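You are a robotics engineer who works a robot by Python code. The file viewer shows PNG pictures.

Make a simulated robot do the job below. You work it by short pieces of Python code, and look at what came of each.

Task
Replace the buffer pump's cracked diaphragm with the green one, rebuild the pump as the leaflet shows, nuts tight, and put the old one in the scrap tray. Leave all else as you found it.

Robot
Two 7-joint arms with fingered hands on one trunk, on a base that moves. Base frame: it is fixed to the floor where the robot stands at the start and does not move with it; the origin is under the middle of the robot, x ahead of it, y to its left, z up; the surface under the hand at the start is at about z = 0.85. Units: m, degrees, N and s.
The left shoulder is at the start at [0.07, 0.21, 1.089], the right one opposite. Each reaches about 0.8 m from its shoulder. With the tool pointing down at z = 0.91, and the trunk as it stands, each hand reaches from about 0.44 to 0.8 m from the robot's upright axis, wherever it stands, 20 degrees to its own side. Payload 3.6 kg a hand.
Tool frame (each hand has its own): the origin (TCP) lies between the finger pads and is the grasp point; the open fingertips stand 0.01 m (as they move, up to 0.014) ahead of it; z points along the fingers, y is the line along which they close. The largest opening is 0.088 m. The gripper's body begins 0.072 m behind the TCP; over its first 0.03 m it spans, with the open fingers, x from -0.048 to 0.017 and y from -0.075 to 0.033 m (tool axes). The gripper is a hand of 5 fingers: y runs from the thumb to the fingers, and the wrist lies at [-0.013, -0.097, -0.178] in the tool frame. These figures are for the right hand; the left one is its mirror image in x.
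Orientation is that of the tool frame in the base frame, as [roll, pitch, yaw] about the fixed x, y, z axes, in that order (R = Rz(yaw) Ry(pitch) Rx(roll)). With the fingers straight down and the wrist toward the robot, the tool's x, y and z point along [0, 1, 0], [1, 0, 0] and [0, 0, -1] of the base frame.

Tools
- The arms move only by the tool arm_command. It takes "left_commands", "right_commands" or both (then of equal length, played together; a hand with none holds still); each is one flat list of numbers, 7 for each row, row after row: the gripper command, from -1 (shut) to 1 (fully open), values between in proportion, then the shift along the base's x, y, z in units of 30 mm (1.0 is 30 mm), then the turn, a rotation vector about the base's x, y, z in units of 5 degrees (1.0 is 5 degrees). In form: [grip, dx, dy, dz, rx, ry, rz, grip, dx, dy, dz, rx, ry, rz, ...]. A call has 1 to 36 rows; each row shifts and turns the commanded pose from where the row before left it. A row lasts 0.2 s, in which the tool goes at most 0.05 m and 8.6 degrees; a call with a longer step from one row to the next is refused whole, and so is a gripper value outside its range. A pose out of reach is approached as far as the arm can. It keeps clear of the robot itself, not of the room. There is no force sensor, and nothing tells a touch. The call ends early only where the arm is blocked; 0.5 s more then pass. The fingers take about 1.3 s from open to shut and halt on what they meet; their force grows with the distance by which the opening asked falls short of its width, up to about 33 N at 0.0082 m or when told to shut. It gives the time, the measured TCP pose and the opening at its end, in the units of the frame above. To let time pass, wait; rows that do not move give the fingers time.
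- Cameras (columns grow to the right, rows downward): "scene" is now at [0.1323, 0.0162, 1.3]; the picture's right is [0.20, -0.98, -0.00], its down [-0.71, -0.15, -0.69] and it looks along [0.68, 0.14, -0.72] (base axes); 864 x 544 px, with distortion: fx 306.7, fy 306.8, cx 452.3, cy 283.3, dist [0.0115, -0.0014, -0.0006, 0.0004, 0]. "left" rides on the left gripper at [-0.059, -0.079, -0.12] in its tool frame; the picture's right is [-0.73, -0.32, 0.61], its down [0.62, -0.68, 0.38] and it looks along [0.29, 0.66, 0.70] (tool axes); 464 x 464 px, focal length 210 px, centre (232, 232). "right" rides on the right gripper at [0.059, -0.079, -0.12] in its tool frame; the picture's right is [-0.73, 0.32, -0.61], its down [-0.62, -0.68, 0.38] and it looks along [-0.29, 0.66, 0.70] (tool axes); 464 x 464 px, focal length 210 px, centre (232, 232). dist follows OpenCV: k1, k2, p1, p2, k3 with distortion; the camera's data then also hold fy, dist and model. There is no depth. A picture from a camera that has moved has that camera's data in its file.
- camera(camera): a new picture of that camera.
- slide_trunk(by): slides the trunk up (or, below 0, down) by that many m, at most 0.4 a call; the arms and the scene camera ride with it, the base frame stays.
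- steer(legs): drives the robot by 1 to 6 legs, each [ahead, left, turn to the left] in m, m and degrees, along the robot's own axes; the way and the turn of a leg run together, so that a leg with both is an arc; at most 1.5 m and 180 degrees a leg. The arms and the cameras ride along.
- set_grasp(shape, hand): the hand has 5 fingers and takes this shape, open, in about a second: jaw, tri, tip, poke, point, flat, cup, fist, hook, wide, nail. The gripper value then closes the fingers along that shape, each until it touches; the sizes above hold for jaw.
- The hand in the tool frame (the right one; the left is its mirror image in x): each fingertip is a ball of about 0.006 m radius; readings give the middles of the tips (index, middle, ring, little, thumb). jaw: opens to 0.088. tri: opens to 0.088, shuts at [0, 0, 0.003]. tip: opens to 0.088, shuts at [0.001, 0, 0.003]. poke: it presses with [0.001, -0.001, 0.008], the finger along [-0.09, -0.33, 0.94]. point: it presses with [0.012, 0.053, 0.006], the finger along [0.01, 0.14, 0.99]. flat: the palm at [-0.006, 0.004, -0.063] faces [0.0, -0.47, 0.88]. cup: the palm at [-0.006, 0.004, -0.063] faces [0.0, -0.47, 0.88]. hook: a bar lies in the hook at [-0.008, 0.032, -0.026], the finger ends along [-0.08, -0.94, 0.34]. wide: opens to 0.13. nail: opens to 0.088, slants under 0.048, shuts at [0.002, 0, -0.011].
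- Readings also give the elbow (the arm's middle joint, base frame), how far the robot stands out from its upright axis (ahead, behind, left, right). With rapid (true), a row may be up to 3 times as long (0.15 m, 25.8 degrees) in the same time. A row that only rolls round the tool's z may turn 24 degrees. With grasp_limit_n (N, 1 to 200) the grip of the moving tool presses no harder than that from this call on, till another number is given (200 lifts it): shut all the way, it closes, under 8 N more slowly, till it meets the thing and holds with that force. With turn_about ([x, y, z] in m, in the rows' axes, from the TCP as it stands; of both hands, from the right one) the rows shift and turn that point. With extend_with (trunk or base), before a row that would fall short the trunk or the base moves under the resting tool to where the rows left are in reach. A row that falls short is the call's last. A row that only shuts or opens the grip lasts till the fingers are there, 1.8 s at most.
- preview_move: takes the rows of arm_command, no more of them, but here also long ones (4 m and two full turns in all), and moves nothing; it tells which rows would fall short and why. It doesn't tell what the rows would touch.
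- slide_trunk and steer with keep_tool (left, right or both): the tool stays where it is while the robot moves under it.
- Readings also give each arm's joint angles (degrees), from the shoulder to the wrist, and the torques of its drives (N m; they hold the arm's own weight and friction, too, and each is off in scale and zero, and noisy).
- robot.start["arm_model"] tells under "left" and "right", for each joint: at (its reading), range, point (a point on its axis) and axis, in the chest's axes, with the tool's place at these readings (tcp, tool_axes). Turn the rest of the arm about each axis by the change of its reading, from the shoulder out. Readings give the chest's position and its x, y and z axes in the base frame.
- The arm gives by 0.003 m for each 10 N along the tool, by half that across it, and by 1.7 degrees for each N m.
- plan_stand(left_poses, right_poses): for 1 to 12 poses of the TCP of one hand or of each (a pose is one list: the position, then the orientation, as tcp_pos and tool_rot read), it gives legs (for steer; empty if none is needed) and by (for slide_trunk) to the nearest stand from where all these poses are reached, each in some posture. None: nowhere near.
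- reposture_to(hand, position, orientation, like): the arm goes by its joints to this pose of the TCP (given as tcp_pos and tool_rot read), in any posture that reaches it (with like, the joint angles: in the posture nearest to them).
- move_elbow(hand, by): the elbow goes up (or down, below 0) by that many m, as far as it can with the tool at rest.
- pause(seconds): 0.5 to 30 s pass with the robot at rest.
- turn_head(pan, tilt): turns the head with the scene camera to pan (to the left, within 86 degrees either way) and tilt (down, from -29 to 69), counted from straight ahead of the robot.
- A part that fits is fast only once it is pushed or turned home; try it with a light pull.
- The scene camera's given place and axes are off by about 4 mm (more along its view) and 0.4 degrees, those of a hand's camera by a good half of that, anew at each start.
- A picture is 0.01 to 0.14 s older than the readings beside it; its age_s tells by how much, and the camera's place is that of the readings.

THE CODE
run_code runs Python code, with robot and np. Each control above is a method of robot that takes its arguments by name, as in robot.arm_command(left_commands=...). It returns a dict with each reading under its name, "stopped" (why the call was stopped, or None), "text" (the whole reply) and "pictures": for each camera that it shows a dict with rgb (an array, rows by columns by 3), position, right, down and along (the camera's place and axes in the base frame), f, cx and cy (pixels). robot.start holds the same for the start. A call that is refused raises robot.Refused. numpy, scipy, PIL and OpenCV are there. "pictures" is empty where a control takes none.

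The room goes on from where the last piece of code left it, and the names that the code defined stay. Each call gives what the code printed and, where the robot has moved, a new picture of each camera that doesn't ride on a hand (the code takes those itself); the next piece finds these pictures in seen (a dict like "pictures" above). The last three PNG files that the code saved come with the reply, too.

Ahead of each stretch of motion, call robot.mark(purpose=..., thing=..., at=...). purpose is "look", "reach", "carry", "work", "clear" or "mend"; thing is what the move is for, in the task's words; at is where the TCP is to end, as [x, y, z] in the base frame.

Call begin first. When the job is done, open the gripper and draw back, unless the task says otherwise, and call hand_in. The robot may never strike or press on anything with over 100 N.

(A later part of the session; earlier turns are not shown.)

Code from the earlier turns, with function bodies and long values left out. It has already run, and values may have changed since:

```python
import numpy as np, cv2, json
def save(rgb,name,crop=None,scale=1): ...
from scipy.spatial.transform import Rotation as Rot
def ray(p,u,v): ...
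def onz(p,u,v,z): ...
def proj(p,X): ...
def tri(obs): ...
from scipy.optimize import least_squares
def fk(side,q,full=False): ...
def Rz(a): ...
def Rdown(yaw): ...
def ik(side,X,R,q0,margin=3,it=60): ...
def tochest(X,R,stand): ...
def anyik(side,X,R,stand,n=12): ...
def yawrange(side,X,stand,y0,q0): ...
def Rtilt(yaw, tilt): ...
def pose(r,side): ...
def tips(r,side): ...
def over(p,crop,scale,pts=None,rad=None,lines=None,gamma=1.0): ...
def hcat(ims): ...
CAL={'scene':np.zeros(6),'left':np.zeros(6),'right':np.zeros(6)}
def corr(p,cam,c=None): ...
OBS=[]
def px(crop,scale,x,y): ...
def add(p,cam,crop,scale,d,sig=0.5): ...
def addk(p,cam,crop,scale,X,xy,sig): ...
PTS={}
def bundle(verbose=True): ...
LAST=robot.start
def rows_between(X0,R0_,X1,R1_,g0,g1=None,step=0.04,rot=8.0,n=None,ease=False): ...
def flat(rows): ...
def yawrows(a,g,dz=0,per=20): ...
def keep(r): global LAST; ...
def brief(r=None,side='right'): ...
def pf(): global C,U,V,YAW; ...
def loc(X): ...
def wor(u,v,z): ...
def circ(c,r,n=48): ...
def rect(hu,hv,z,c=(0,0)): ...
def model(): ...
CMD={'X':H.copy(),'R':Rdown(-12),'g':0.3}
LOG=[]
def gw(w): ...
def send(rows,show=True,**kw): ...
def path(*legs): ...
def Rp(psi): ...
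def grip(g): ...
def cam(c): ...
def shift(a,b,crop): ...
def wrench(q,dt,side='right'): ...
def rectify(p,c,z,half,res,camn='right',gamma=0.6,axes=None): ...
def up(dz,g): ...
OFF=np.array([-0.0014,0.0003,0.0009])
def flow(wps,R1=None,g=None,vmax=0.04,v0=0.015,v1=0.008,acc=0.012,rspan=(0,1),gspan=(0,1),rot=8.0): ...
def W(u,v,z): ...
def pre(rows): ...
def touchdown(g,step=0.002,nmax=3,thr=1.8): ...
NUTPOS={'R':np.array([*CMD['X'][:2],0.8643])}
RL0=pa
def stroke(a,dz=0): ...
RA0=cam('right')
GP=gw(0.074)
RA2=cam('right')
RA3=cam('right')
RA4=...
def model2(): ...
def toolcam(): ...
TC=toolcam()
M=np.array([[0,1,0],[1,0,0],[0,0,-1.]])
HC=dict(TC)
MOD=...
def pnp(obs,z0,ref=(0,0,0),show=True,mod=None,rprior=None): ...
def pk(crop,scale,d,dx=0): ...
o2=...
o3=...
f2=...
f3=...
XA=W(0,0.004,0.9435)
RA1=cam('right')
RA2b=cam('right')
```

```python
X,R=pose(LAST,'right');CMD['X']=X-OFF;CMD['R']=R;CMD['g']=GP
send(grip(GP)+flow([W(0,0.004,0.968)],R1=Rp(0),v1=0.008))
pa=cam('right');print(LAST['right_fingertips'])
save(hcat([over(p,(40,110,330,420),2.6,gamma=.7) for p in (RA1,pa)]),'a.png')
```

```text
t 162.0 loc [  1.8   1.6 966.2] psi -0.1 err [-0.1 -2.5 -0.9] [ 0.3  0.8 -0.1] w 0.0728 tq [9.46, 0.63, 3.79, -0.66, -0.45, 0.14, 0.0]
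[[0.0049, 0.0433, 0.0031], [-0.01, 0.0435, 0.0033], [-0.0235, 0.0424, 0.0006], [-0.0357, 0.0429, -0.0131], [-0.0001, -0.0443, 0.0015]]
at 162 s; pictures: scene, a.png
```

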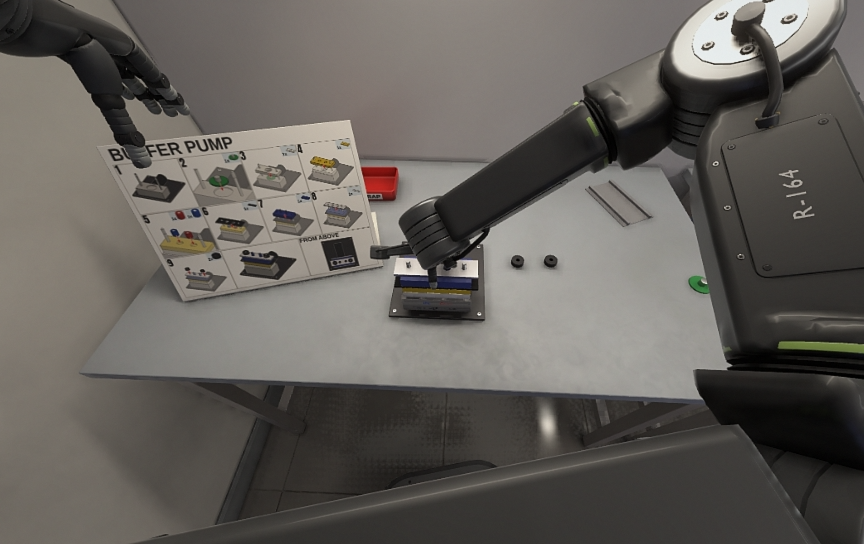

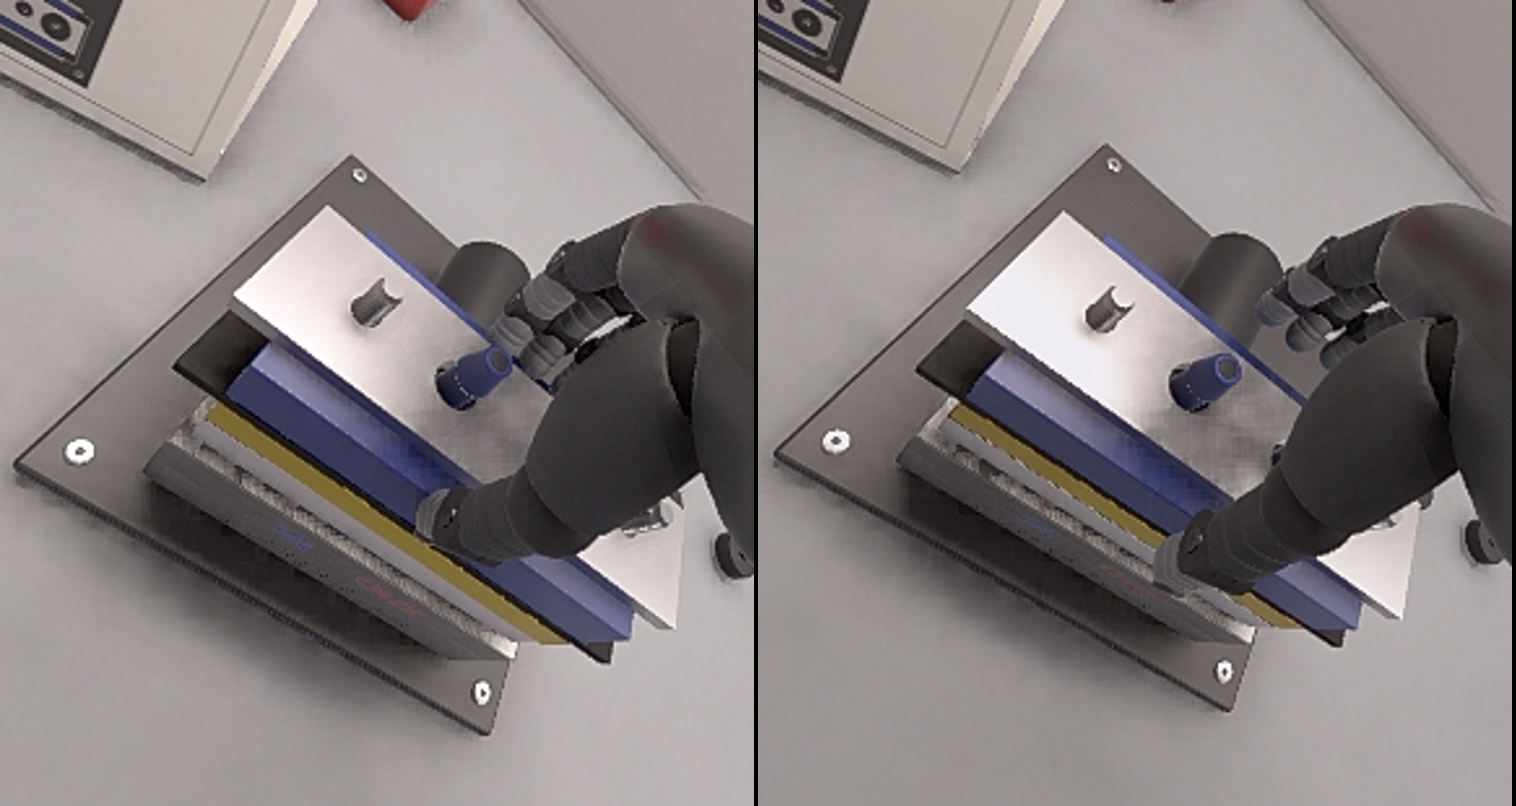

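```python
from scipy.ndimage import map_coordinates, gaussian_filter
def blob(p,uv,r=7):
    g=p['rgb'].astype(float).mean(2);u0,v0=int(round(uv[0])),int(round(uv[1]))
    if not(r<u0<463-r and r<v0<463-r): return None
    w=cv2.resize(g[v0-r:v0+r+1,u0-r:u0+r+1],None,fx=6,fy=6,interpolation=cv2.INTER_CUBIC)
    c=w.shape[0]//2;hi=w[c-24:c+24,c-24:c+24].max();lo=np.percentile(w,25)
    if hi-lo<45: return None
    m=(w>(hi+lo)/2).astype(np.uint8);cs,_=cv2.findContours(m,cv2.RETR_EXTERNAL,cv2.CHAIN_APPROX_NONE)
    best=None
    for k in cs:
        h=cv2.convexHull(k);mm=cv2.moments(h)
        if mm['m00']<100: continue
        if k.min()==0 or k.max()>=w.shape[0]-1: continue
        cx,cy=mm['m10']/mm['m00'],mm['m01']/mm['m00'];d=np.hypot(cx-c,cy-c)
        if best is None or d<best[0]: best=(d,cx,cy)
    if best is None or best[0]>30: return None
    return (u0-r+(best[1]+.5)/6-.5,v0-r+(best[2]+.5)/6-.5)
def handpose_guess(p):
    # pump frame (origin u=v=0,z=0) seen in hand frame, from the readings
    X,R=pose(p['r'],'right');Rh=R@M;B=np.array([U,V,[0,0,1]]).T
    return Rh.T@B, Rh.T@(np.array([C[0],C[1],0])-X)
def screws(p,show=False):
    Rm,t=handpose_guess(p);o={}
    for n in ('FL','FR','BL','BR'):
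        uv=proj(HC,Rm@np.array(MOD[n])/1000+t)[0];b=blob(p,uv,8 if n[0]=='F' else 6)
        if b is not None: o[n]=b
    return o
for nm,p in dict(RA0=RA0,RA2=RA2,RA3=RA3,RA4=RA4,now=pa).items():
    o=screws(p);X,R=pose(p['r'],'right')
    x=pnp(o,977,show=False);Rm=Rot.from_rotvec(x[3:]).as_matrix();Rg,tg=handpose_guess(p)
    print(nm,list(o),'hand',np.round((-Rm.T@x[:3]+[0,0,.977])*1000,1),'read',np.round(loc(X)*1000,1),'cmd',np.round(loc(p['cmd'][0]+OFF)*1000,1),'rot-vs-read',np.round(np.degrees(Rot.from_matrix(Rm@Rg.T).as_rotvec()),2),'read rot',np.round(np.degrees(Rot.from_matrix(Rg).as_rotvec()),2))
```

```text
RA0 ['FL', 'FR', 'BL', 'BR'] hand [  -3.7    6.4 1004.5] read [  -1.4    4.8 1006.6] cmd [   0.    4. 1005.] rot-vs-read [ 0.35  0.73 -0.54] read rot [-0.1  -0.1  -0.21]
RA2 ['FL', 'FR', 'BL'] hand [ -1.4   4.8 948.3] read [  0.7   3.8 950.7] cmd [  0.   4. 949.] rot-vs-read [ 0.68  1.11 -0.35] read rot [ 0.   -0.1  -0.31]
RA3 ['FL', 'FR', 'BL'] hand [ -0.6   4.9 958.1] read [  1.2   4.6 960.8] cmd [  0.   4. 959.] rot-vs-read [ 0.25  0.57 -0.44] read rot [-0.1  -0.1  -0.31]
RA4 ['FL', 'FR', 'BL'] hand [ -3.1   4.4 997.6] read [ -0.    4.1 999.4] cmd [  0.   4. 999.] rot-vs-read [ 0.15  0.9  -0.51] read rot [-0.1  -0.1  -0.21]
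now ['FL', 'FR', 'BL'] hand [ -0.2   1.  964.7] read [  1.8   1.6 966.2] cmd [  0.   4. 968.] rot-vs-read [-0.89  0.3  -0.6 ] read rot [-0.1  -0.8   0.09]
at 162 s; pictures: none, as the robot has not moved
```

```python
def addraw(p,o,sig):
    have={k[2] for k in OBS if k[0] is p}
    for k,(u,v) in o.items():
        if k not in have: OBS.append((p,'right',k,u,v,sig))
RN=pa
for p in (RA0,RA2,RA3,RA4,RN): addraw(p,screws(p),0.25)
addraw(RA2,{k:v for k,v in {**o2,**f2}.items()},0.5)
addraw(RA3,{k:v for k,v in f3.items() if k[0] in 'hs'},0.5)
addraw(RA0,pk((20,130),4,dict(nL=(703,547),cFL=(370,477),cBL=(499,344),cFR=(947,868),bFL=(390,556),bBL=(556,367),bFR=(880,882),hFL=(310,629),hFR=(760,906))),0.5)
addraw(RL0,pk((140,190),6,dict(sL=(529,467))),0.4)
for p,cr,sc,dx,d in ((RA4,(200,190),7,0,{1:(312,430)}),(RA0,(200,190),7,704,{0:(985,246),1:(1056,312),2:(1122,416)})):
    for i,xy in d.items(): OBS.append((p,'right',tuple(tips(p['r'],'right')[i]),*px(cr,sc,xy[0]-dx,xy[1]),0.9))
def bundle2():
    names=sorted({o[2] for o in OBS if isinstance(o[2],str)})
    for n in names:
        if n not in PTS: PTS[n]=wor(*(np.array(MOD[n])/1000))
    pics_=[];
    for o in OBS:
        if not any(o[0] is p for p,_ in pics_): pics_.append((o[0],o[1]))
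    idx=[[i for i,(p,_) in enumerate(pics_) if p is o[0]][0] for o in OBS]
    cams=list(CAL);nP=len(names);o0=18+3*nP
    x0=np.r_[np.concatenate([CAL[c] for c in cams]),np.concatenate([PTS[n] for n in names]),np.zeros(6*len(pics_)),0]
    def f(x):
        A=[];B=[]
        for i,(p,c) in enumerate(pics_):
            q=corr(p,c,x[6*cams.index(c):][:6])
            if c=='right': q['f']=p['f']*(1+x[-1])
            A.append(q);d=x[o0+6*i:][:6];q2=dict(q);Rr=Rot.from_rotvec(d[3:]).as_matrix()
            q2['position']=q['position']+d[:3]
            for k in('right','down','along'): q2[k]=Rr@q[k]
            B.append(q2)
        r=[]
        for (p,c,k,u,v,sg),i in zip(OBS,idx):
            if isinstance(k,str): r+=list((proj(B[i],x[18+3*names.index(k):][:3])[0]-[u,v])/sg)
            else: r+=list((proj(A[i] if c!='scene' else B[i],np.array(k))[0]-[u,v])/sg)
        for i,c in enumerate(cams):
            sp=np.array([.003,.003,.008])*(1 if c=='scene' else .6);sr=0.007 if c=='scene' else 0.0045
            r+=list(x[6*i:6*i+3]/sp)+list(x[6*i+3:6*i+6]/sr)
        d=x[o0:-1].reshape(-1,6);r+=list((d/[.0008,.0008,.0008,.0017,.0017,.0017]).ravel())+[x[-1]/0.005]
        return np.array(r)
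    sol=least_squares(f,x0,x_scale=0.001,loss='soft_l1',f_scale=2.0,max_nfev=25)
    for i,c in enumerate(cams): CAL[c]=sol.x[6*i:6*i+6];print(c,CAL[c][:3]*1000,np.degrees(CAL[c][3:]))
    for i,n in enumerate(names): PTS[n]=sol.x[18+3*i:21+3*i]
    print('df',sol.x[-1],'cost',sol.cost,len(sol.fun));return sol
sol=bundle2();C1,U1,V1,YAW1=C.copy(),U.copy(),V.copy(),YAW
for n in sorted(PTS): print(n,np.round(loc(PTS[n])*1000,1))
```

```text
scene [ 3.7915 -1.6621 -4.5067] [ 0.4778  0.159  -0.3145]
left [0.7963 3.5058 7.0661] [ 0.0171 -0.027   0.0605]
right [-0.4208 -0.1452 -7.5829] [-0.1056 -0.0093  0.0971]
df -0.0015128444074736876 cost 45.43484787061298 427
BL [148.9  87.1 859.4]
BR [147.2 -89.1 859.7]
FL [-36.7  88.7 859.8]
FR [-38.4 -87.7 860.4]
bBL [ 27.7  65.8 957.7]
bFL [-26.9  66.5 954.6]
bFLb [-14.2  66.7 899.9]
bFR [-28.6 -66.3 954.5]
bFRb [-29.7 -64.8 936.2]
cBL [ 21.1  78.2 961.2]
cBR [ 20.6 -78.5 960.7]
cFL [-18.7  78.6 960.8]
cFR [-20.6 -77.7 961.7]
gFL [-27.9  79.9 934. ]
gFR [-29.1 -79.6 935. ]
hFL [-32.8  69.5 901.5]
hFR [-33.6 -69.2 899.4]
leaf [268.1 184.3 853.5]
nL [  0.6  19.9 979.1]
nR [  0.  -20.  979.4]
sL [  1.   52.4 976.1]
sR [ -0.2 -51.9 976.6]
yFL [-28.9  65.1 917.8]
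at 162 s; pictures: none, as the robot has not moved
```

```python
v=(PTS['FL']-PTS['FR'])+(PTS['BL']-PTS['BR']);u=(PTS['BL']-PTS['FL'])+(PTS['BR']-PTS['FR'])
YAW=(np.degrees(np.arctan2(-v[0],v[1]))+np.degrees(np.arctan2(u[1],u[0])))/2
U=Rz(YAW)[:,0];V=Rz(YAW)[:,1];C=np.mean([PTS[n] for n in('sL','sR','nL','nR','cFL','cFR','cBL','cBR')],0);print(YAW,C,C1)
for n in('FL','FR','BL','BR','sL','sR','nL','nR','cFL','cFR','cBL','cBR','bFL','bFR','hFL','hFR','gFL','gFR'): MOD[n]=tuple(loc(PTS[n])*1000);print(n,np.round(MOD[n],1))
TC=toolcam();HC=dict(TC);HC.update({k:M@TC[k] for k in('position','right','down','along')})
def locate(p,o=None):
    o=screws(p) if o is None else o;Rg,tg=handpose_guess(p);Pm=np.array([MOD[n] for n in o])/1000;uv=np.array(list(o.values()))
    piv=np.array([0,0,0.95]);t0=Rg@piv+tg
    def f(x): return np.r_[((proj(HC,(Pm-piv)@(Rot.from_rotvec(x[3:]).as_matrix()@Rg).T+t0+x[:3])-uv)/0.25).ravel(),x[3:]/0.0015,x[:3]/0.005]
    x=least_squares(f,np.zeros(6),x_scale=.001).x;Rm=Rot.from_rotvec(x[3:]).as_matrix()@Rg
    return piv-Rm.T@(t0+x[:3]),Rm.T     # hand position and axes in the pump frame
for nm,p in dict(RA0=RA0,RA2=RA2,RA3=RA3,RA4=RA4,now=RN).items():
    h,Rh=locate(p);print(nm,np.round(h*1000,1),np.round(np.degrees(Rot.from_matrix(Rh).as_rotvec()),2),'cmd',np.round(loc(p['cmd'][0]+OFF)*1000,1),'read',np.round(loc(pose(p['r'],'right')[0])*1000,1))
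h,Rh=locate(RN)
OLDOFF=np.mean([wor(*locate(p)[0])-p['cmd'][0] for p in (RA0,RA2,RA3,RA4)],0);print('old off',OLDOFF)
for k in NUTPOS: NUTPOS[k]=NUTPOS[k]+OLDOFF
OFF=np.zeros(3);CMD['X']=wor(*h);CMD['R']=pose(LAST,'right')[1]
XA=W(0,0.004,0.9435)
send(flow([XA],R1=Rp(0),v1=0.008,v0=0.008,rspan=(0,0.6)));RA1=cam('right');h,Rh=locate(RA1);print(h*1000,np.degrees(Rot.from_matrix(Rh).as_rotvec()))
save(over(RA1,(40,110,330,420),3.5,gamma=.7),'a.png')
```

```text
-12.118123898990753 [0.4804 0.0118 0.9695] [0.4799 0.0117 0.9771]
FL [-38.   88.3 859.8]
FR [-38.1 -88.2 860.4]
BL [147.6  88.3 859.4]
BR [147.6 -87.9 859.7]
sL [  0.   52.3 976.1]
sR [ -0.2 -52.  976.6]
nL [ -0.1  19.8 979.1]
nR [ -0.3 -20.1 979.4]
cFL [-19.9  78.3 960.8]
cFR [-20.4 -78.1 961.7]
cBL [ 19.9  78.2 961.2]
cBR [ 20.8 -78.5 960.7]
bFL [-28.   66.1 954.6]
bFR [-28.5 -66.7 954.5]
hFL [-33.9  69.  901.5]
hFR [-33.5 -69.6 899.4]
gFL [-29.1  79.6 934. ]
gFR [-28.9 -80.  935. ]
RA0 [  -2.3    6.  1005.8] [0.06 0.1  0.78] cmd [  -0.5    3.9 1005. ] read [  -1.9    4.6 1006.6]
RA2 [  0.2   3.7 947.7] [0.23 0.33 0.81] cmd [ -0.5   3.9 949. ] read [  0.2   3.7 950.7]
RA3 [  0.1   4.9 958.8] [0.08 0.12 0.85] cmd [ -0.5   3.9 959. ] read [  0.7   4.5 960.8]
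RA4 [ -1.3   4.6 998.8] [0.11 0.08 0.76] cmd [ -0.5   3.9 999. ] read [ -0.5   4.  999.4]
now [  0.1   3.3 965. ] [0.13 0.76 0.43] cmd [ -0.5   3.9 968. ] read [  1.3   1.5 966.2]
old off [-0.0015  0.0013  0.0007]
t 162.9 loc [  1.9   3.3 942.9] psi -0.1 err [ 1.7 -1.1 -0.6] [-0.  -0.2 -0.1] w 0.0728 tq [8.86, -0.7, 3.62, -0.23, -0.63, 0.31, 0.03]
[  0.3651   4.6144 942.542 ] [-0.035  -0.1614 -0.0054]
at 163 s; pictures: scene, a.png
```

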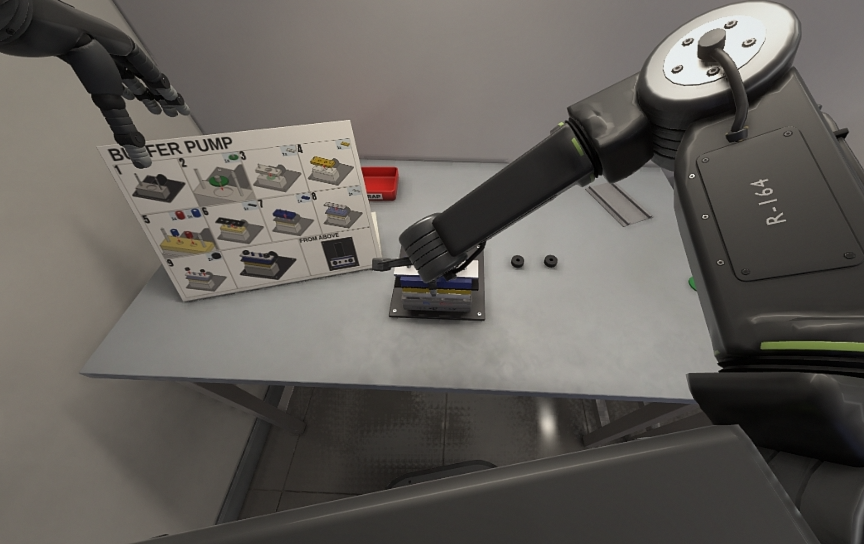

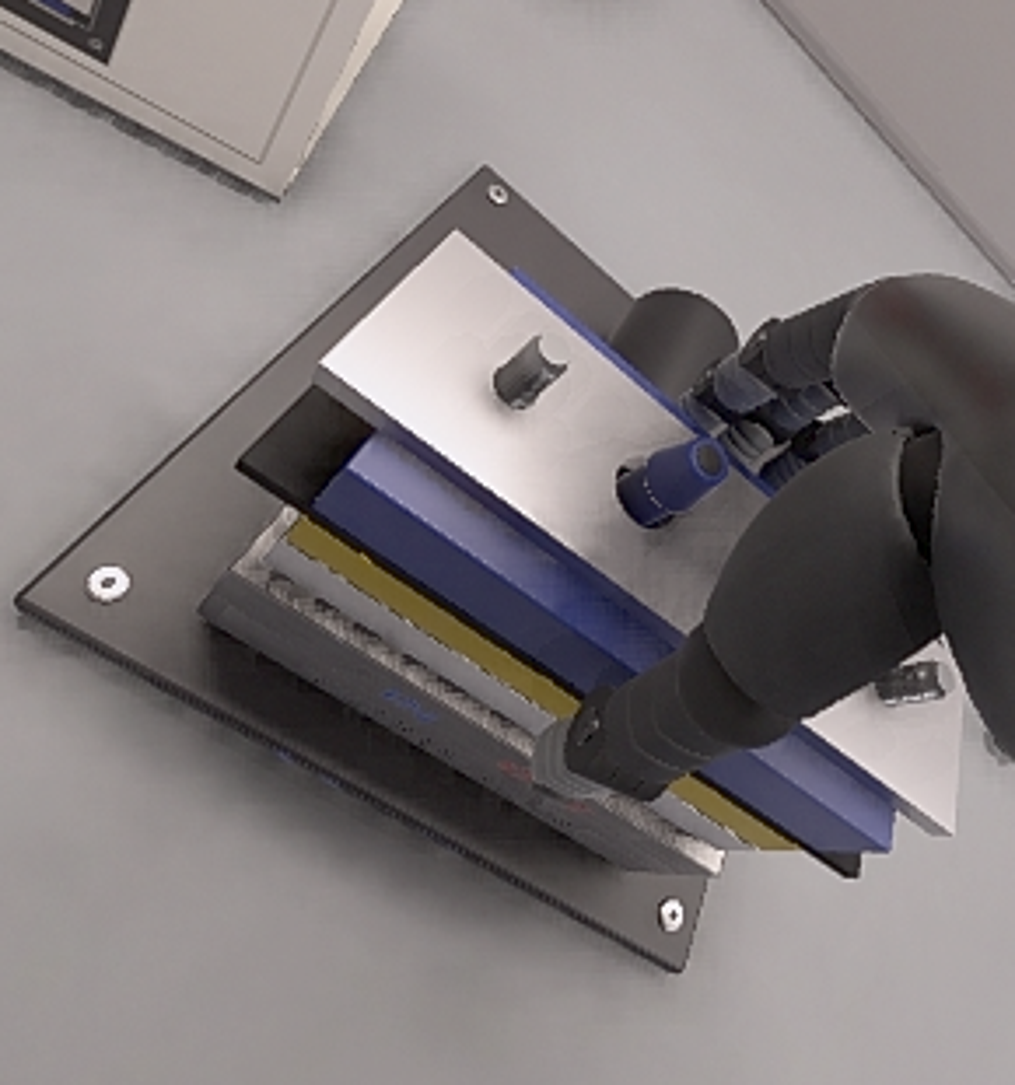

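```python
send(grip(-1),grasp_limit_n=28);RA2b=cam('right');print(LAST['right_fingertips'])
robot.mark(purpose='carry',thing='blue cover with steel strap',at=wor(0,0.004,0.995).tolist())
send(up(0.003,-1)+up(0.004,-1));RA3b=cam('right');print(LAST['right_fingertips'])
print(wrench(LAST['right_joint angles'],np.array(LOG[-1][5])-LOG[-3][5]))
save(hcat([over(p,(40,110,330,420),2.6,gamma=.7) for p in (RA2b,RA3b)]),'a.png')
def blend(a,b):
    g=lambda p:cv2.cvtColor(p['rgb'],cv2.COLOR_RGB2GRAY)
    q=dict(a);q['rgb']=np.stack([g(a),g(b),g(b)],2);return q
save(over(blend(RA2b,RA3b),(60,150,330,390),5,gamma=.6),'b.png')
```

```text
t 164.4 loc [  1.5   3.5 943.4] psi 0.1 err [ 1.4 -0.8 -0.1] [-0.  -0.1  0.1] w 0.0436 tq [9.44, 0.94, 2.94, -0.54, -0.41, 0.65, 0.14]
[[0.005, 0.0285, 0.0032], [-0.0099, 0.0296, 0.0027], [-0.0231, 0.0292, -0.0008], [-0.0358, 0.0286, -0.0097], [0.0002, -0.03, 0.0022]]
t 165.5 loc [  1.7   4.3 948.4] psi 0.0 err [ 1.7 -0.1 -2.1] [0. 0. 0.] w 0.0351 tq [10.18, 0.46, 3.94, 0.14, -0.46, 0.64, -0.02]
[[0.0058, 0.0263, 0.0037], [-0.0091, 0.027, 0.0039], [-0.0225, 0.0283, 0.0006], [-0.0346, 0.027, -0.0114], [-0.0001, -0.0305, 0.0025]]
[ 2.3196  2.1139 -4.2339 -0.0653 -0.0551 -0.0245]
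at 166 s; pictures: scene, a.png, b.png
```

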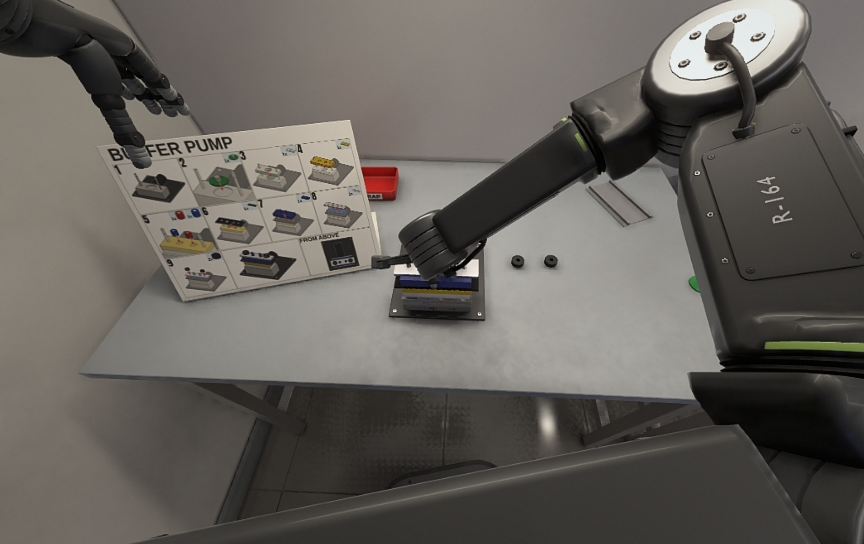

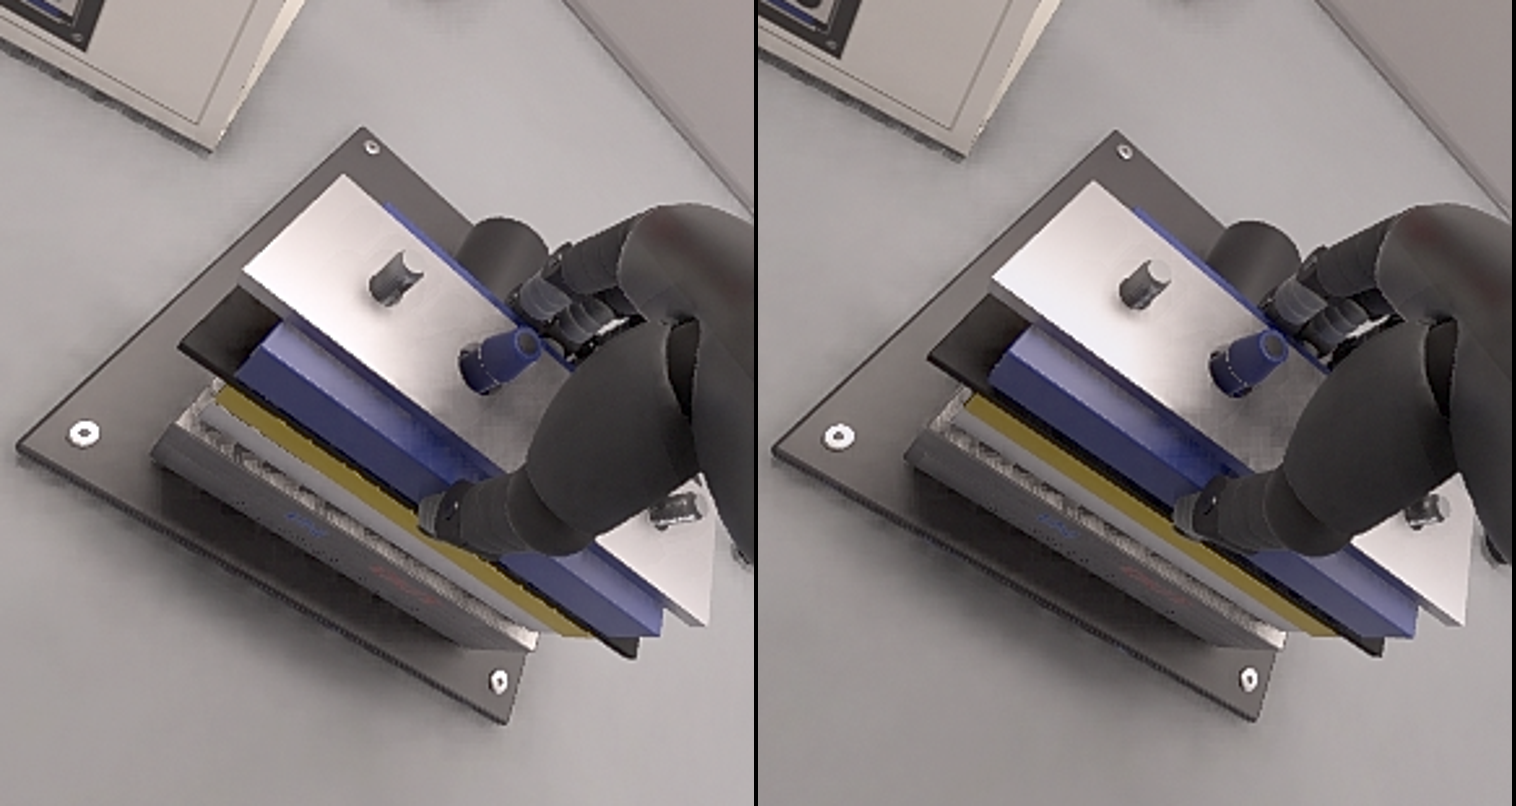

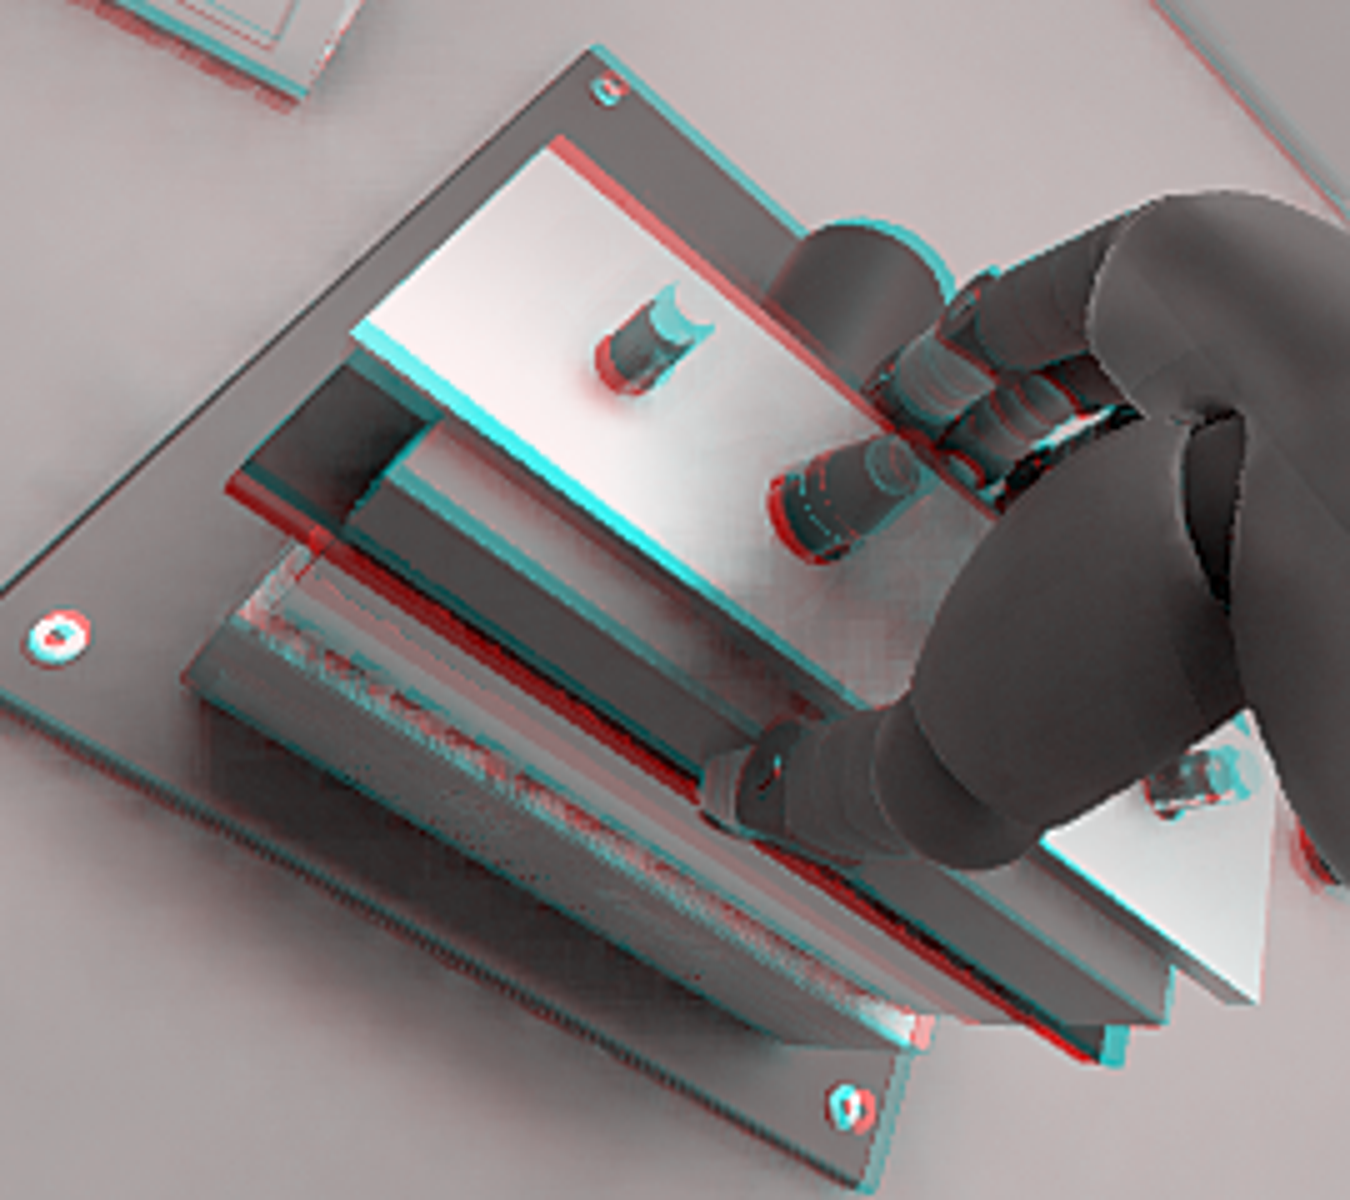

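```python
save(hcat([over(corr(p,'right'),(180,190,290,340),4.5,pts=tips(p['r'],'right')[[0,1,2,4]],rad=0.0055,gamma=.5) for p in (RA1,RA2b,RA3b)]),'a.png')
S4=cam('scene');save(over(S4,(385,230,495,325),10,gamma=.55),'b.png')
pn=cam('right');save(over(blend(RA3b,pn),(60,150,330,390),4,gamma=.6),'c.png')
for p in (RA1,RA2b,RA3b,pn): h,Rh=locate(p);print(h*1000,np.degrees(Rot.from_matrix(Rh).as_rotvec()))
```

```text
[  0.3651   4.6144 942.542 ] [-0.035  -0.1614 -0.0054]
[  0.4093   5.8231 943.6408] [-0.0212 -0.0757  0.1677]
[  0.3346   4.8597 948.3102] [ 0.0071 -0.0283  0.1658]
[  0.3316   4.8652 948.3158] [ 0.0069 -0.028   0.1653]
at 166 s; pictures: a.png, b.png, c.png
```

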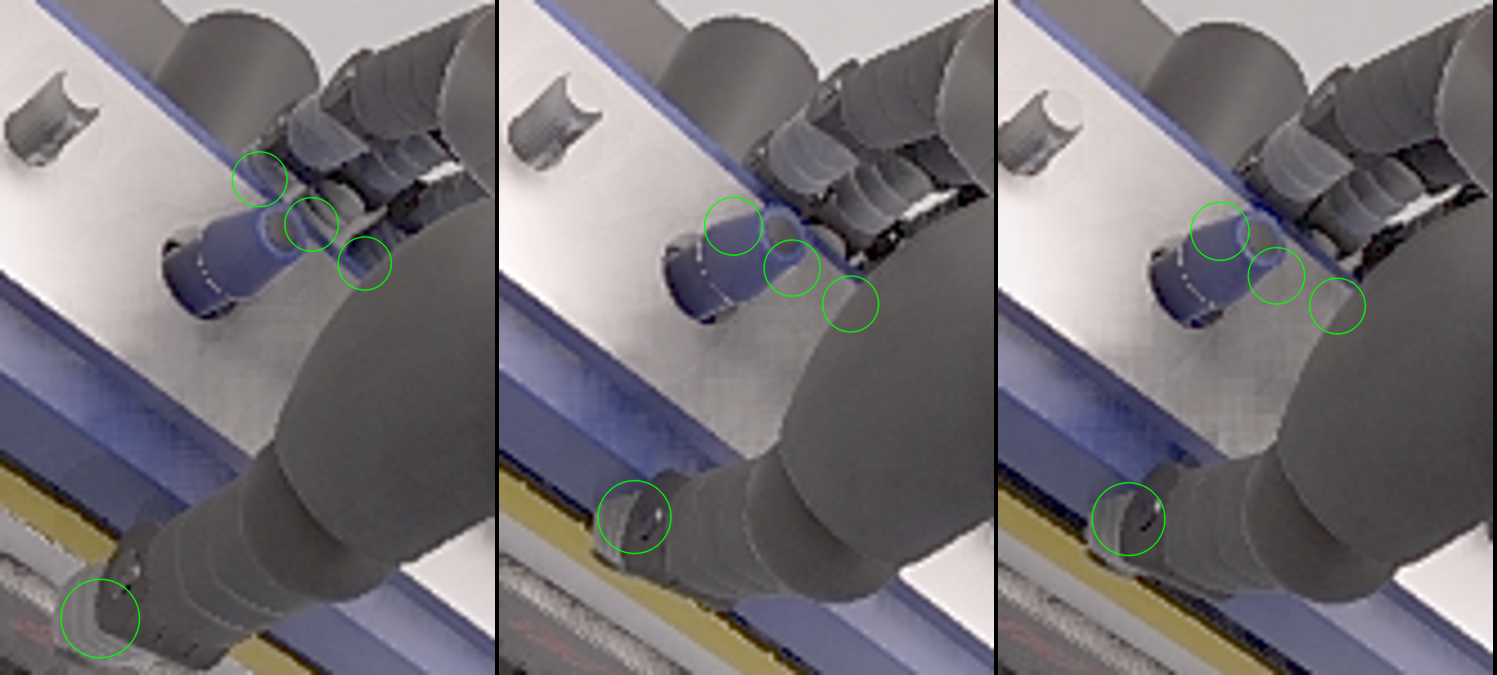

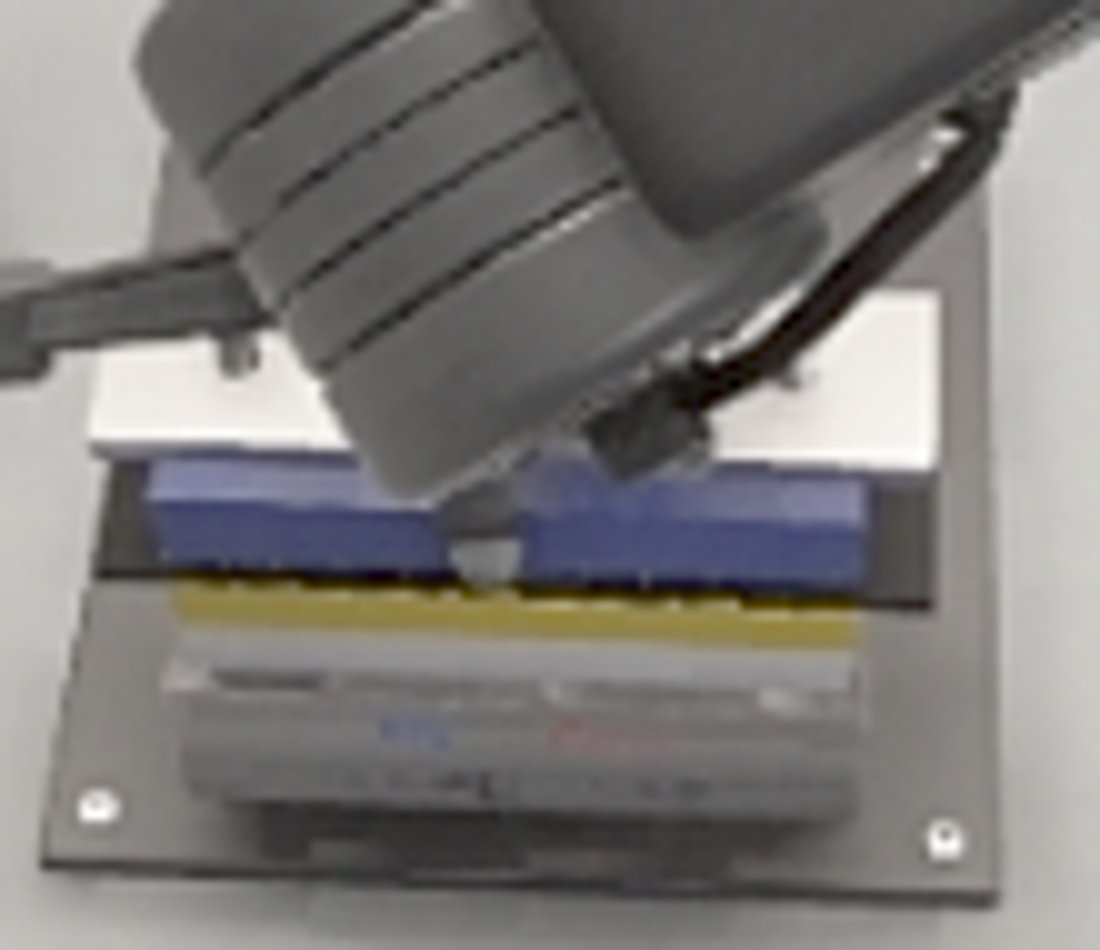

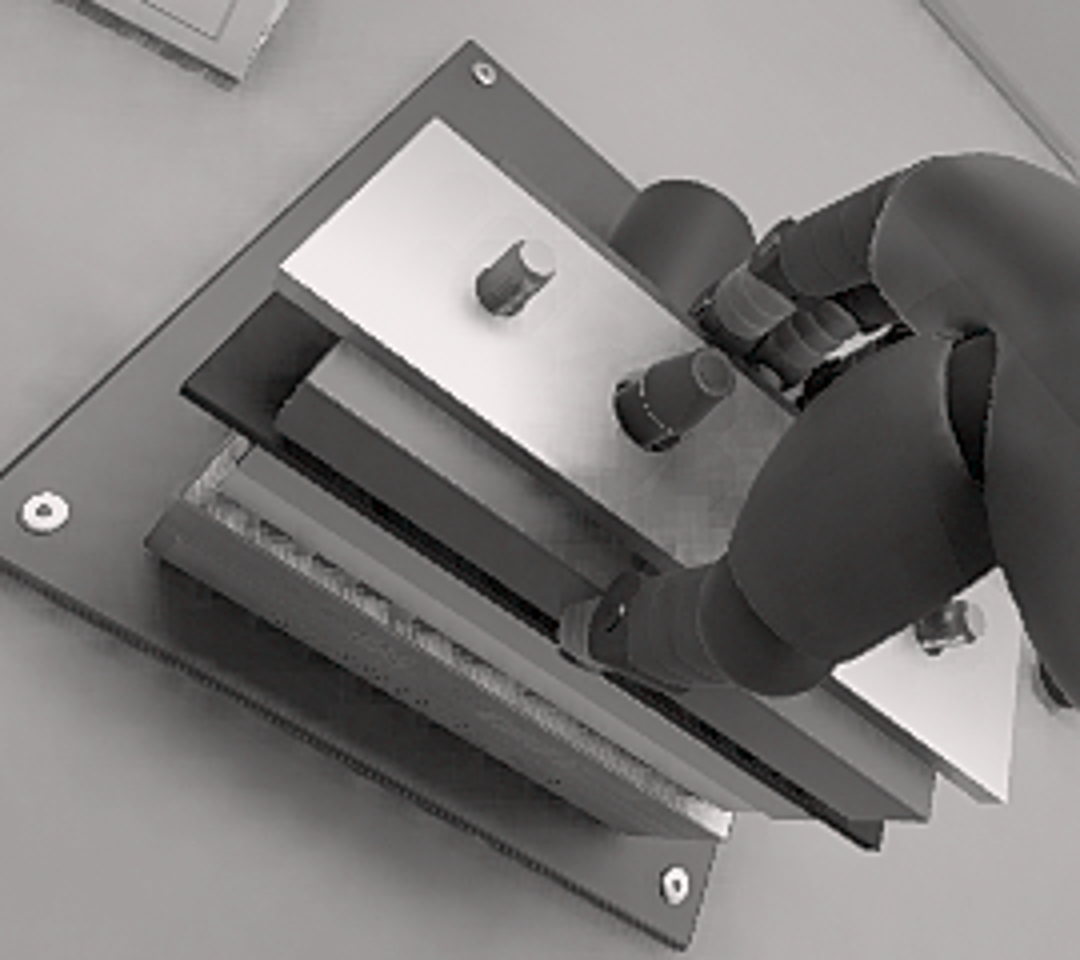

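```python
HANDPOLY=np.array([(195,300),(205,290),(228,286),(240,270),(228,240),(232,212),(275,184),(464,180),(464,464),(335,330),(322,300),(285,314),(265,334),(230,340),(198,330)],np.int32)
def handmask(poly=HANDPOLY):
    m=np.zeros((464,464),np.uint8);cv2.fillPoly(m,[poly],1);return m
HM=handmask()
def edgefit(p,edges,x0,mask=HM,ranges=(4,2.5,1.5,1.5),rprior=None,thr=4):
    """edges in object coordinates (m); x = object pose in hand frame (t, rotvec)"""
    img=gaussian_filter(255*(p['rgb']/255.)**0.7,(0.6,0.6,0));x=np.array(x0,float)
    def T(x,Pm): return proj(HC,Rot.from_rotvec(x[3:]).apply(Pm)+x[:3])
    for rg in ranges:
        Ps=[];Ns=[];Qs=[]
        for a,b in edges:
            a=np.array(a,float);b=np.array(b,float);e=T(x,np.array([a,b]));Ln=np.linalg.norm(e[1]-e[0])
            if Ln<5: continue
            nrm=np.array([-(e[1]-e[0])[1],(e[1]-e[0])[0]])/Ln;tg=(e[1]-e[0])/Ln
            for s_ in np.linspace(2/Ln,1-2/Ln,max(2,int(Ln/2.5))):
                Pm=a+s_*(b-a);uv=T(x,Pm[None])[0]
                if not(5<uv[0]<458 and 5<uv[1]<458) or (mask is not None and mask[int(uv[1]),int(uv[0])]): continue
                d=np.arange(-rg-.5,rg+.51,0.25)
                prof=0
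                for o in(-1,0,1):
                    pts=uv+d[:,None]*nrm+o*tg
                    prof=prof+np.stack([map_coordinates(img[...,c],[pts[:,1],pts[:,0]],order=3,prefilter=False) for c in range(3)],1)/3
                g=np.linalg.norm(prof[4:]-prof[:-4],axis=1);dd=d[2:-2];k=np.argmax(g*np.exp(-0.5*(dd/(rg*1.2))**2))
                while 0<k<len(g)-1 and (g[k+1]>g[k] or g[k-1]>g[k]): k+=1 if g[k+1]>g[k] else -1
                if k in(0,len(g)-1) or g[k]<thr: continue
                off=dd[k]+0.25*0.5*(g[k-1]-g[k+1])/(g[k-1]-2*g[k]+g[k+1]-1e-9)
                Ps.append(Pm);Ns.append(nrm);Qs.append(uv+off*nrm)
        Ps,Ns,Qs=map(np.array,(Ps,Ns,Qs))
        def f(y):
            r=((T(y,Ps)-Qs)*Ns).sum(1)
            return r if rprior is None else np.r_[r,np.degrees(y[3:5]-np.array(x0)[3:5])*0.5/rprior]
        x=least_squares(f,x,x_scale=[.001]*3+[.01]*3,loss='cauchy',f_scale=0.4).x
    r=f(x);return x,np.sqrt(np.median(r**2))*1.48,len(r)
def drawfit(p,edges,x,crop=(60,150,330,390),scale=4,gamma=.7,extra=[]):
    q=dict(HC);q['rgb']=p['rgb'];Rm=Rot.from_rotvec(x[3:])
    return over(q,crop,scale,lines=[Rm.apply(np.array(e,float))+x[:3] for e in edges]+extra,gamma=gamma)
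def boxedges(hu,hv,zt,zb,which):
    E=dict(tl=[(-hu,hv,zt),(hu,hv,zt)],tf=[(-hu,hv,zt),(-hu,-hv,zt)],tb=[(hu,hv,zt),(hu,-hv,zt)],tr=[(-hu,-hv,zt),(hu,-hv,zt)],bf=[(-hu,hv,zb),(-hu,-hv,zb)],vl=[(-hu,hv,zt),(-hu,hv,zb)],vr=[(-hu,-hv,zt),(-hu,-hv,zb)])
    return [E[k] for k in which.split()]
# origin of the cover: middle of the blue top face
EA=boxedges(0.0202,0.0783,0.0065,0,'tl tf tb tr')+boxedges(0.0282,0.0664,0,-0.0205,'tf vl vr')+[[(-0.0282,0.0664,0),(-0.021,0.0664,0)],[(-0.0282,-0.0664,0),(-0.021,-0.0664,0)]]
def show(x,tag=''): print(tag,'pos',np.round(x[:3]*1000,1),'rot',np.round(np.degrees(x[3:]),2))
def inpump(p,x):
    h,Rh=locate(p);return np.r_[h+Rh@x[:3],Rot.from_matrix(Rh@Rot.from_rotvec(x[3:]).as_matrix()).as_rotvec()]
xa,e,n=edgefit(RA2b,EA,[0,-0.005,0.011,0,0,0]);show(xa,'closed %.2f %d'%(e,n));show(inpump(RA2b,xa),'   pump')
xb,e,n=edgefit(RA3b,EA,xa);show(xb,'lift1 %.2f %d'%(e,n));show(inpump(RA3b,xb),'   pump')
send(up(0.005,-1)*2);pc=cam('right');print(LAST['right_fingertips'])
xc,e,n=edgefit(pc,EA,xb);show(xc,'lift2 %.2f %d'%(e,n));show(inpump(pc,xc),'   pump')
save(drawfit(pc,EA,xc,scale=5),'a.png')
```

```text
closed 0.16 193 pos [-0.7 -5.6 12.2] rot [-0.04  0.34 -0.94]
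   pump pos [ -0.2   0.3 955.9] rot [-0.06  0.26 -0.77]
lift1 0.13 193 pos [-1.3 -5.1 10.8] rot [-1.01  0.02 -0.66]
   pump pos [ -0.9  -0.2 959.2] rot [-1.   -0.01 -0.49]
t 166.4 loc [  2.4   4.5 959.6] psi 0.1 err [ 2.5  0.  -0.9] [-0.  -0.1  0.1] w 0.0341 tq [10.26, 0.82, 4.45, -0.29, -0.42, 0.37, 0.03]
[[0.0074, 0.0266, 0.0038], [-0.0084, 0.0283, 0.003], [-0.0232, 0.027, -0.0003], [-0.0349, 0.025, -0.0107], [-0.0001, -0.0305, 0.0025]]
lift2 0.15 168 pos [-2.9 -5.3 11.7] rot [-0.15  0.96 -2.03]
   pump pos [ -2.8  -0.9 970.4] rot [-0.14  0.82 -1.93]
at 166 s; pictures: scene, a.png
```

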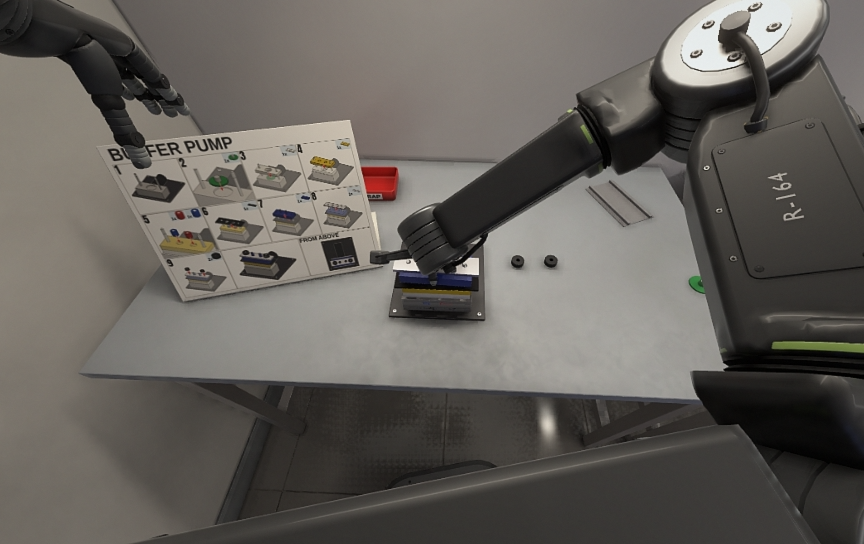

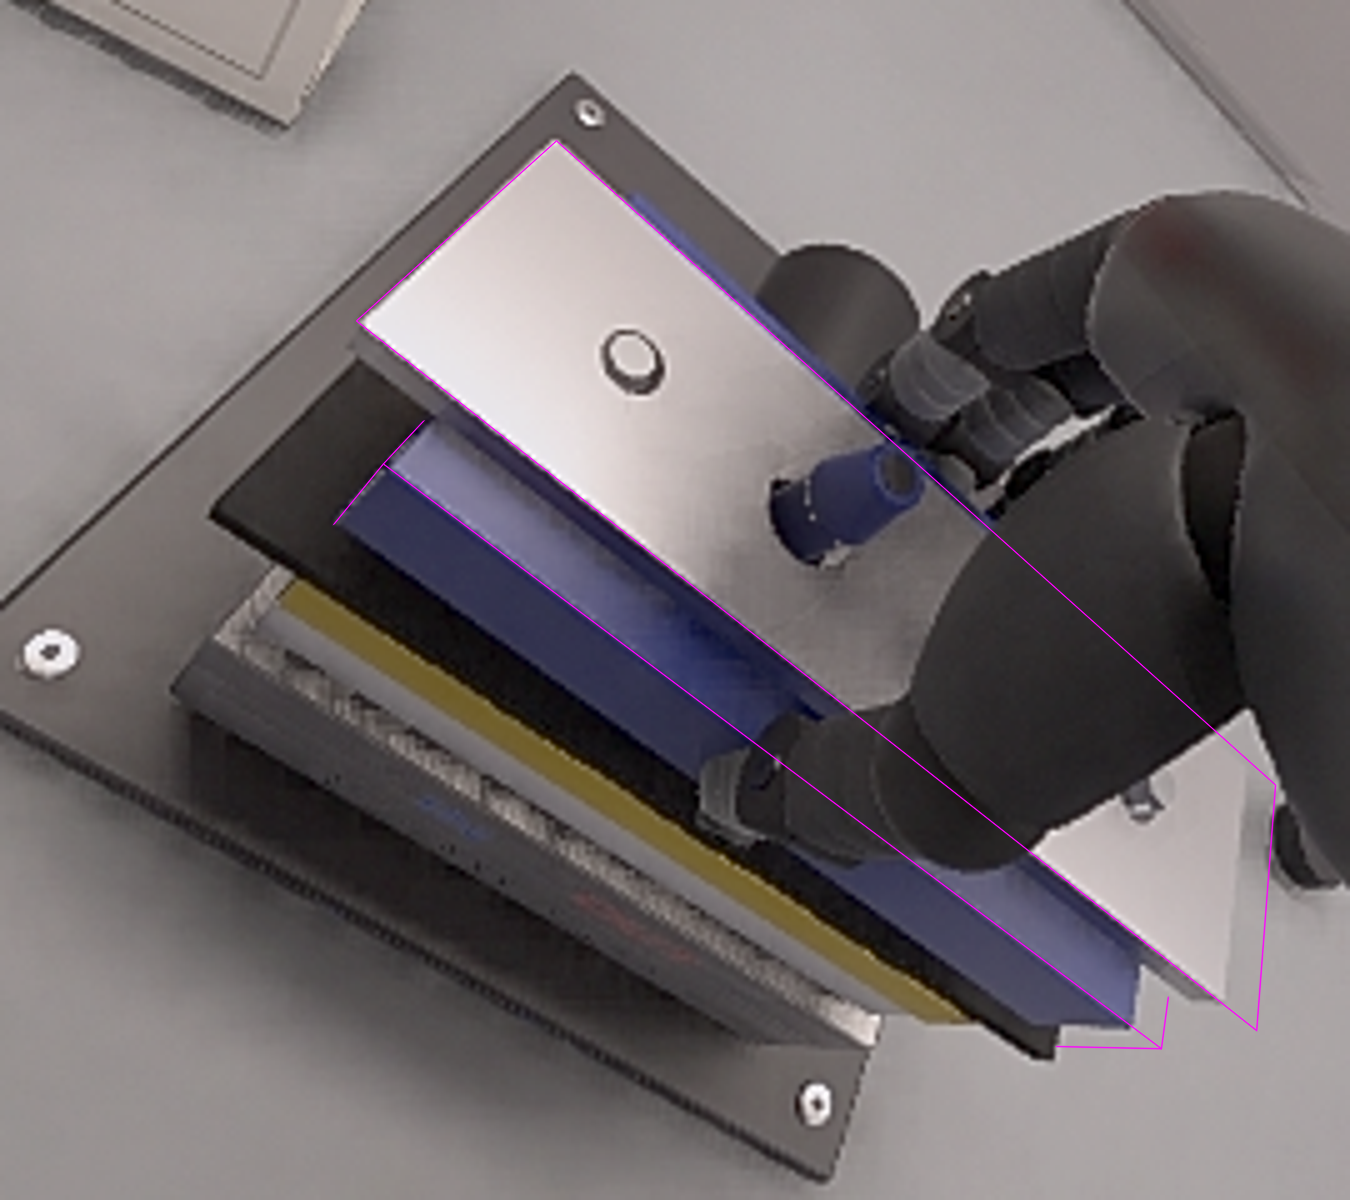

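```python
def multifit(p,edges,x0,rolls=(-4,-2,0,2,4),dzs=(0,-0.003),**kw):
    best=None
    for dr in rolls:
        for dz in dzs:
            x=np.array(x0,float);x[3]+=np.radians(dr);x[2]+=dz
            try: y,e,n=edgefit(p,edges,x,**kw)
            except Exception as ex: continue
            sc=n-60*e
            if best is None or sc>best[0]: best=(sc,y,e,n)
    return best[1:]
xc,e,n=multifit(pc,EA,xb);show(xc,'lift2 %.2f %d'%(e,n));show(inpump(pc,xc),'   pump')
save(drawfit(pc,EA,xc,scale=4),'a.png')
print(wrench(LAST['right_joint angles'],np.array(LOG[-1][5])-LOG[-4][5]))
```

```text
lift2 0.20 189 pos [-1.4 -5.1  9. ] rot [ 2.37  0.79 -0.65]
   pump pos [ -1.3  -0.7 967.7] rot [ 2.38  0.65 -0.55]
[ 1.9663  1.0157 -4.0965 -0.1011 -0.1927 -0.0027]
at 166 s; pictures: a.png
```

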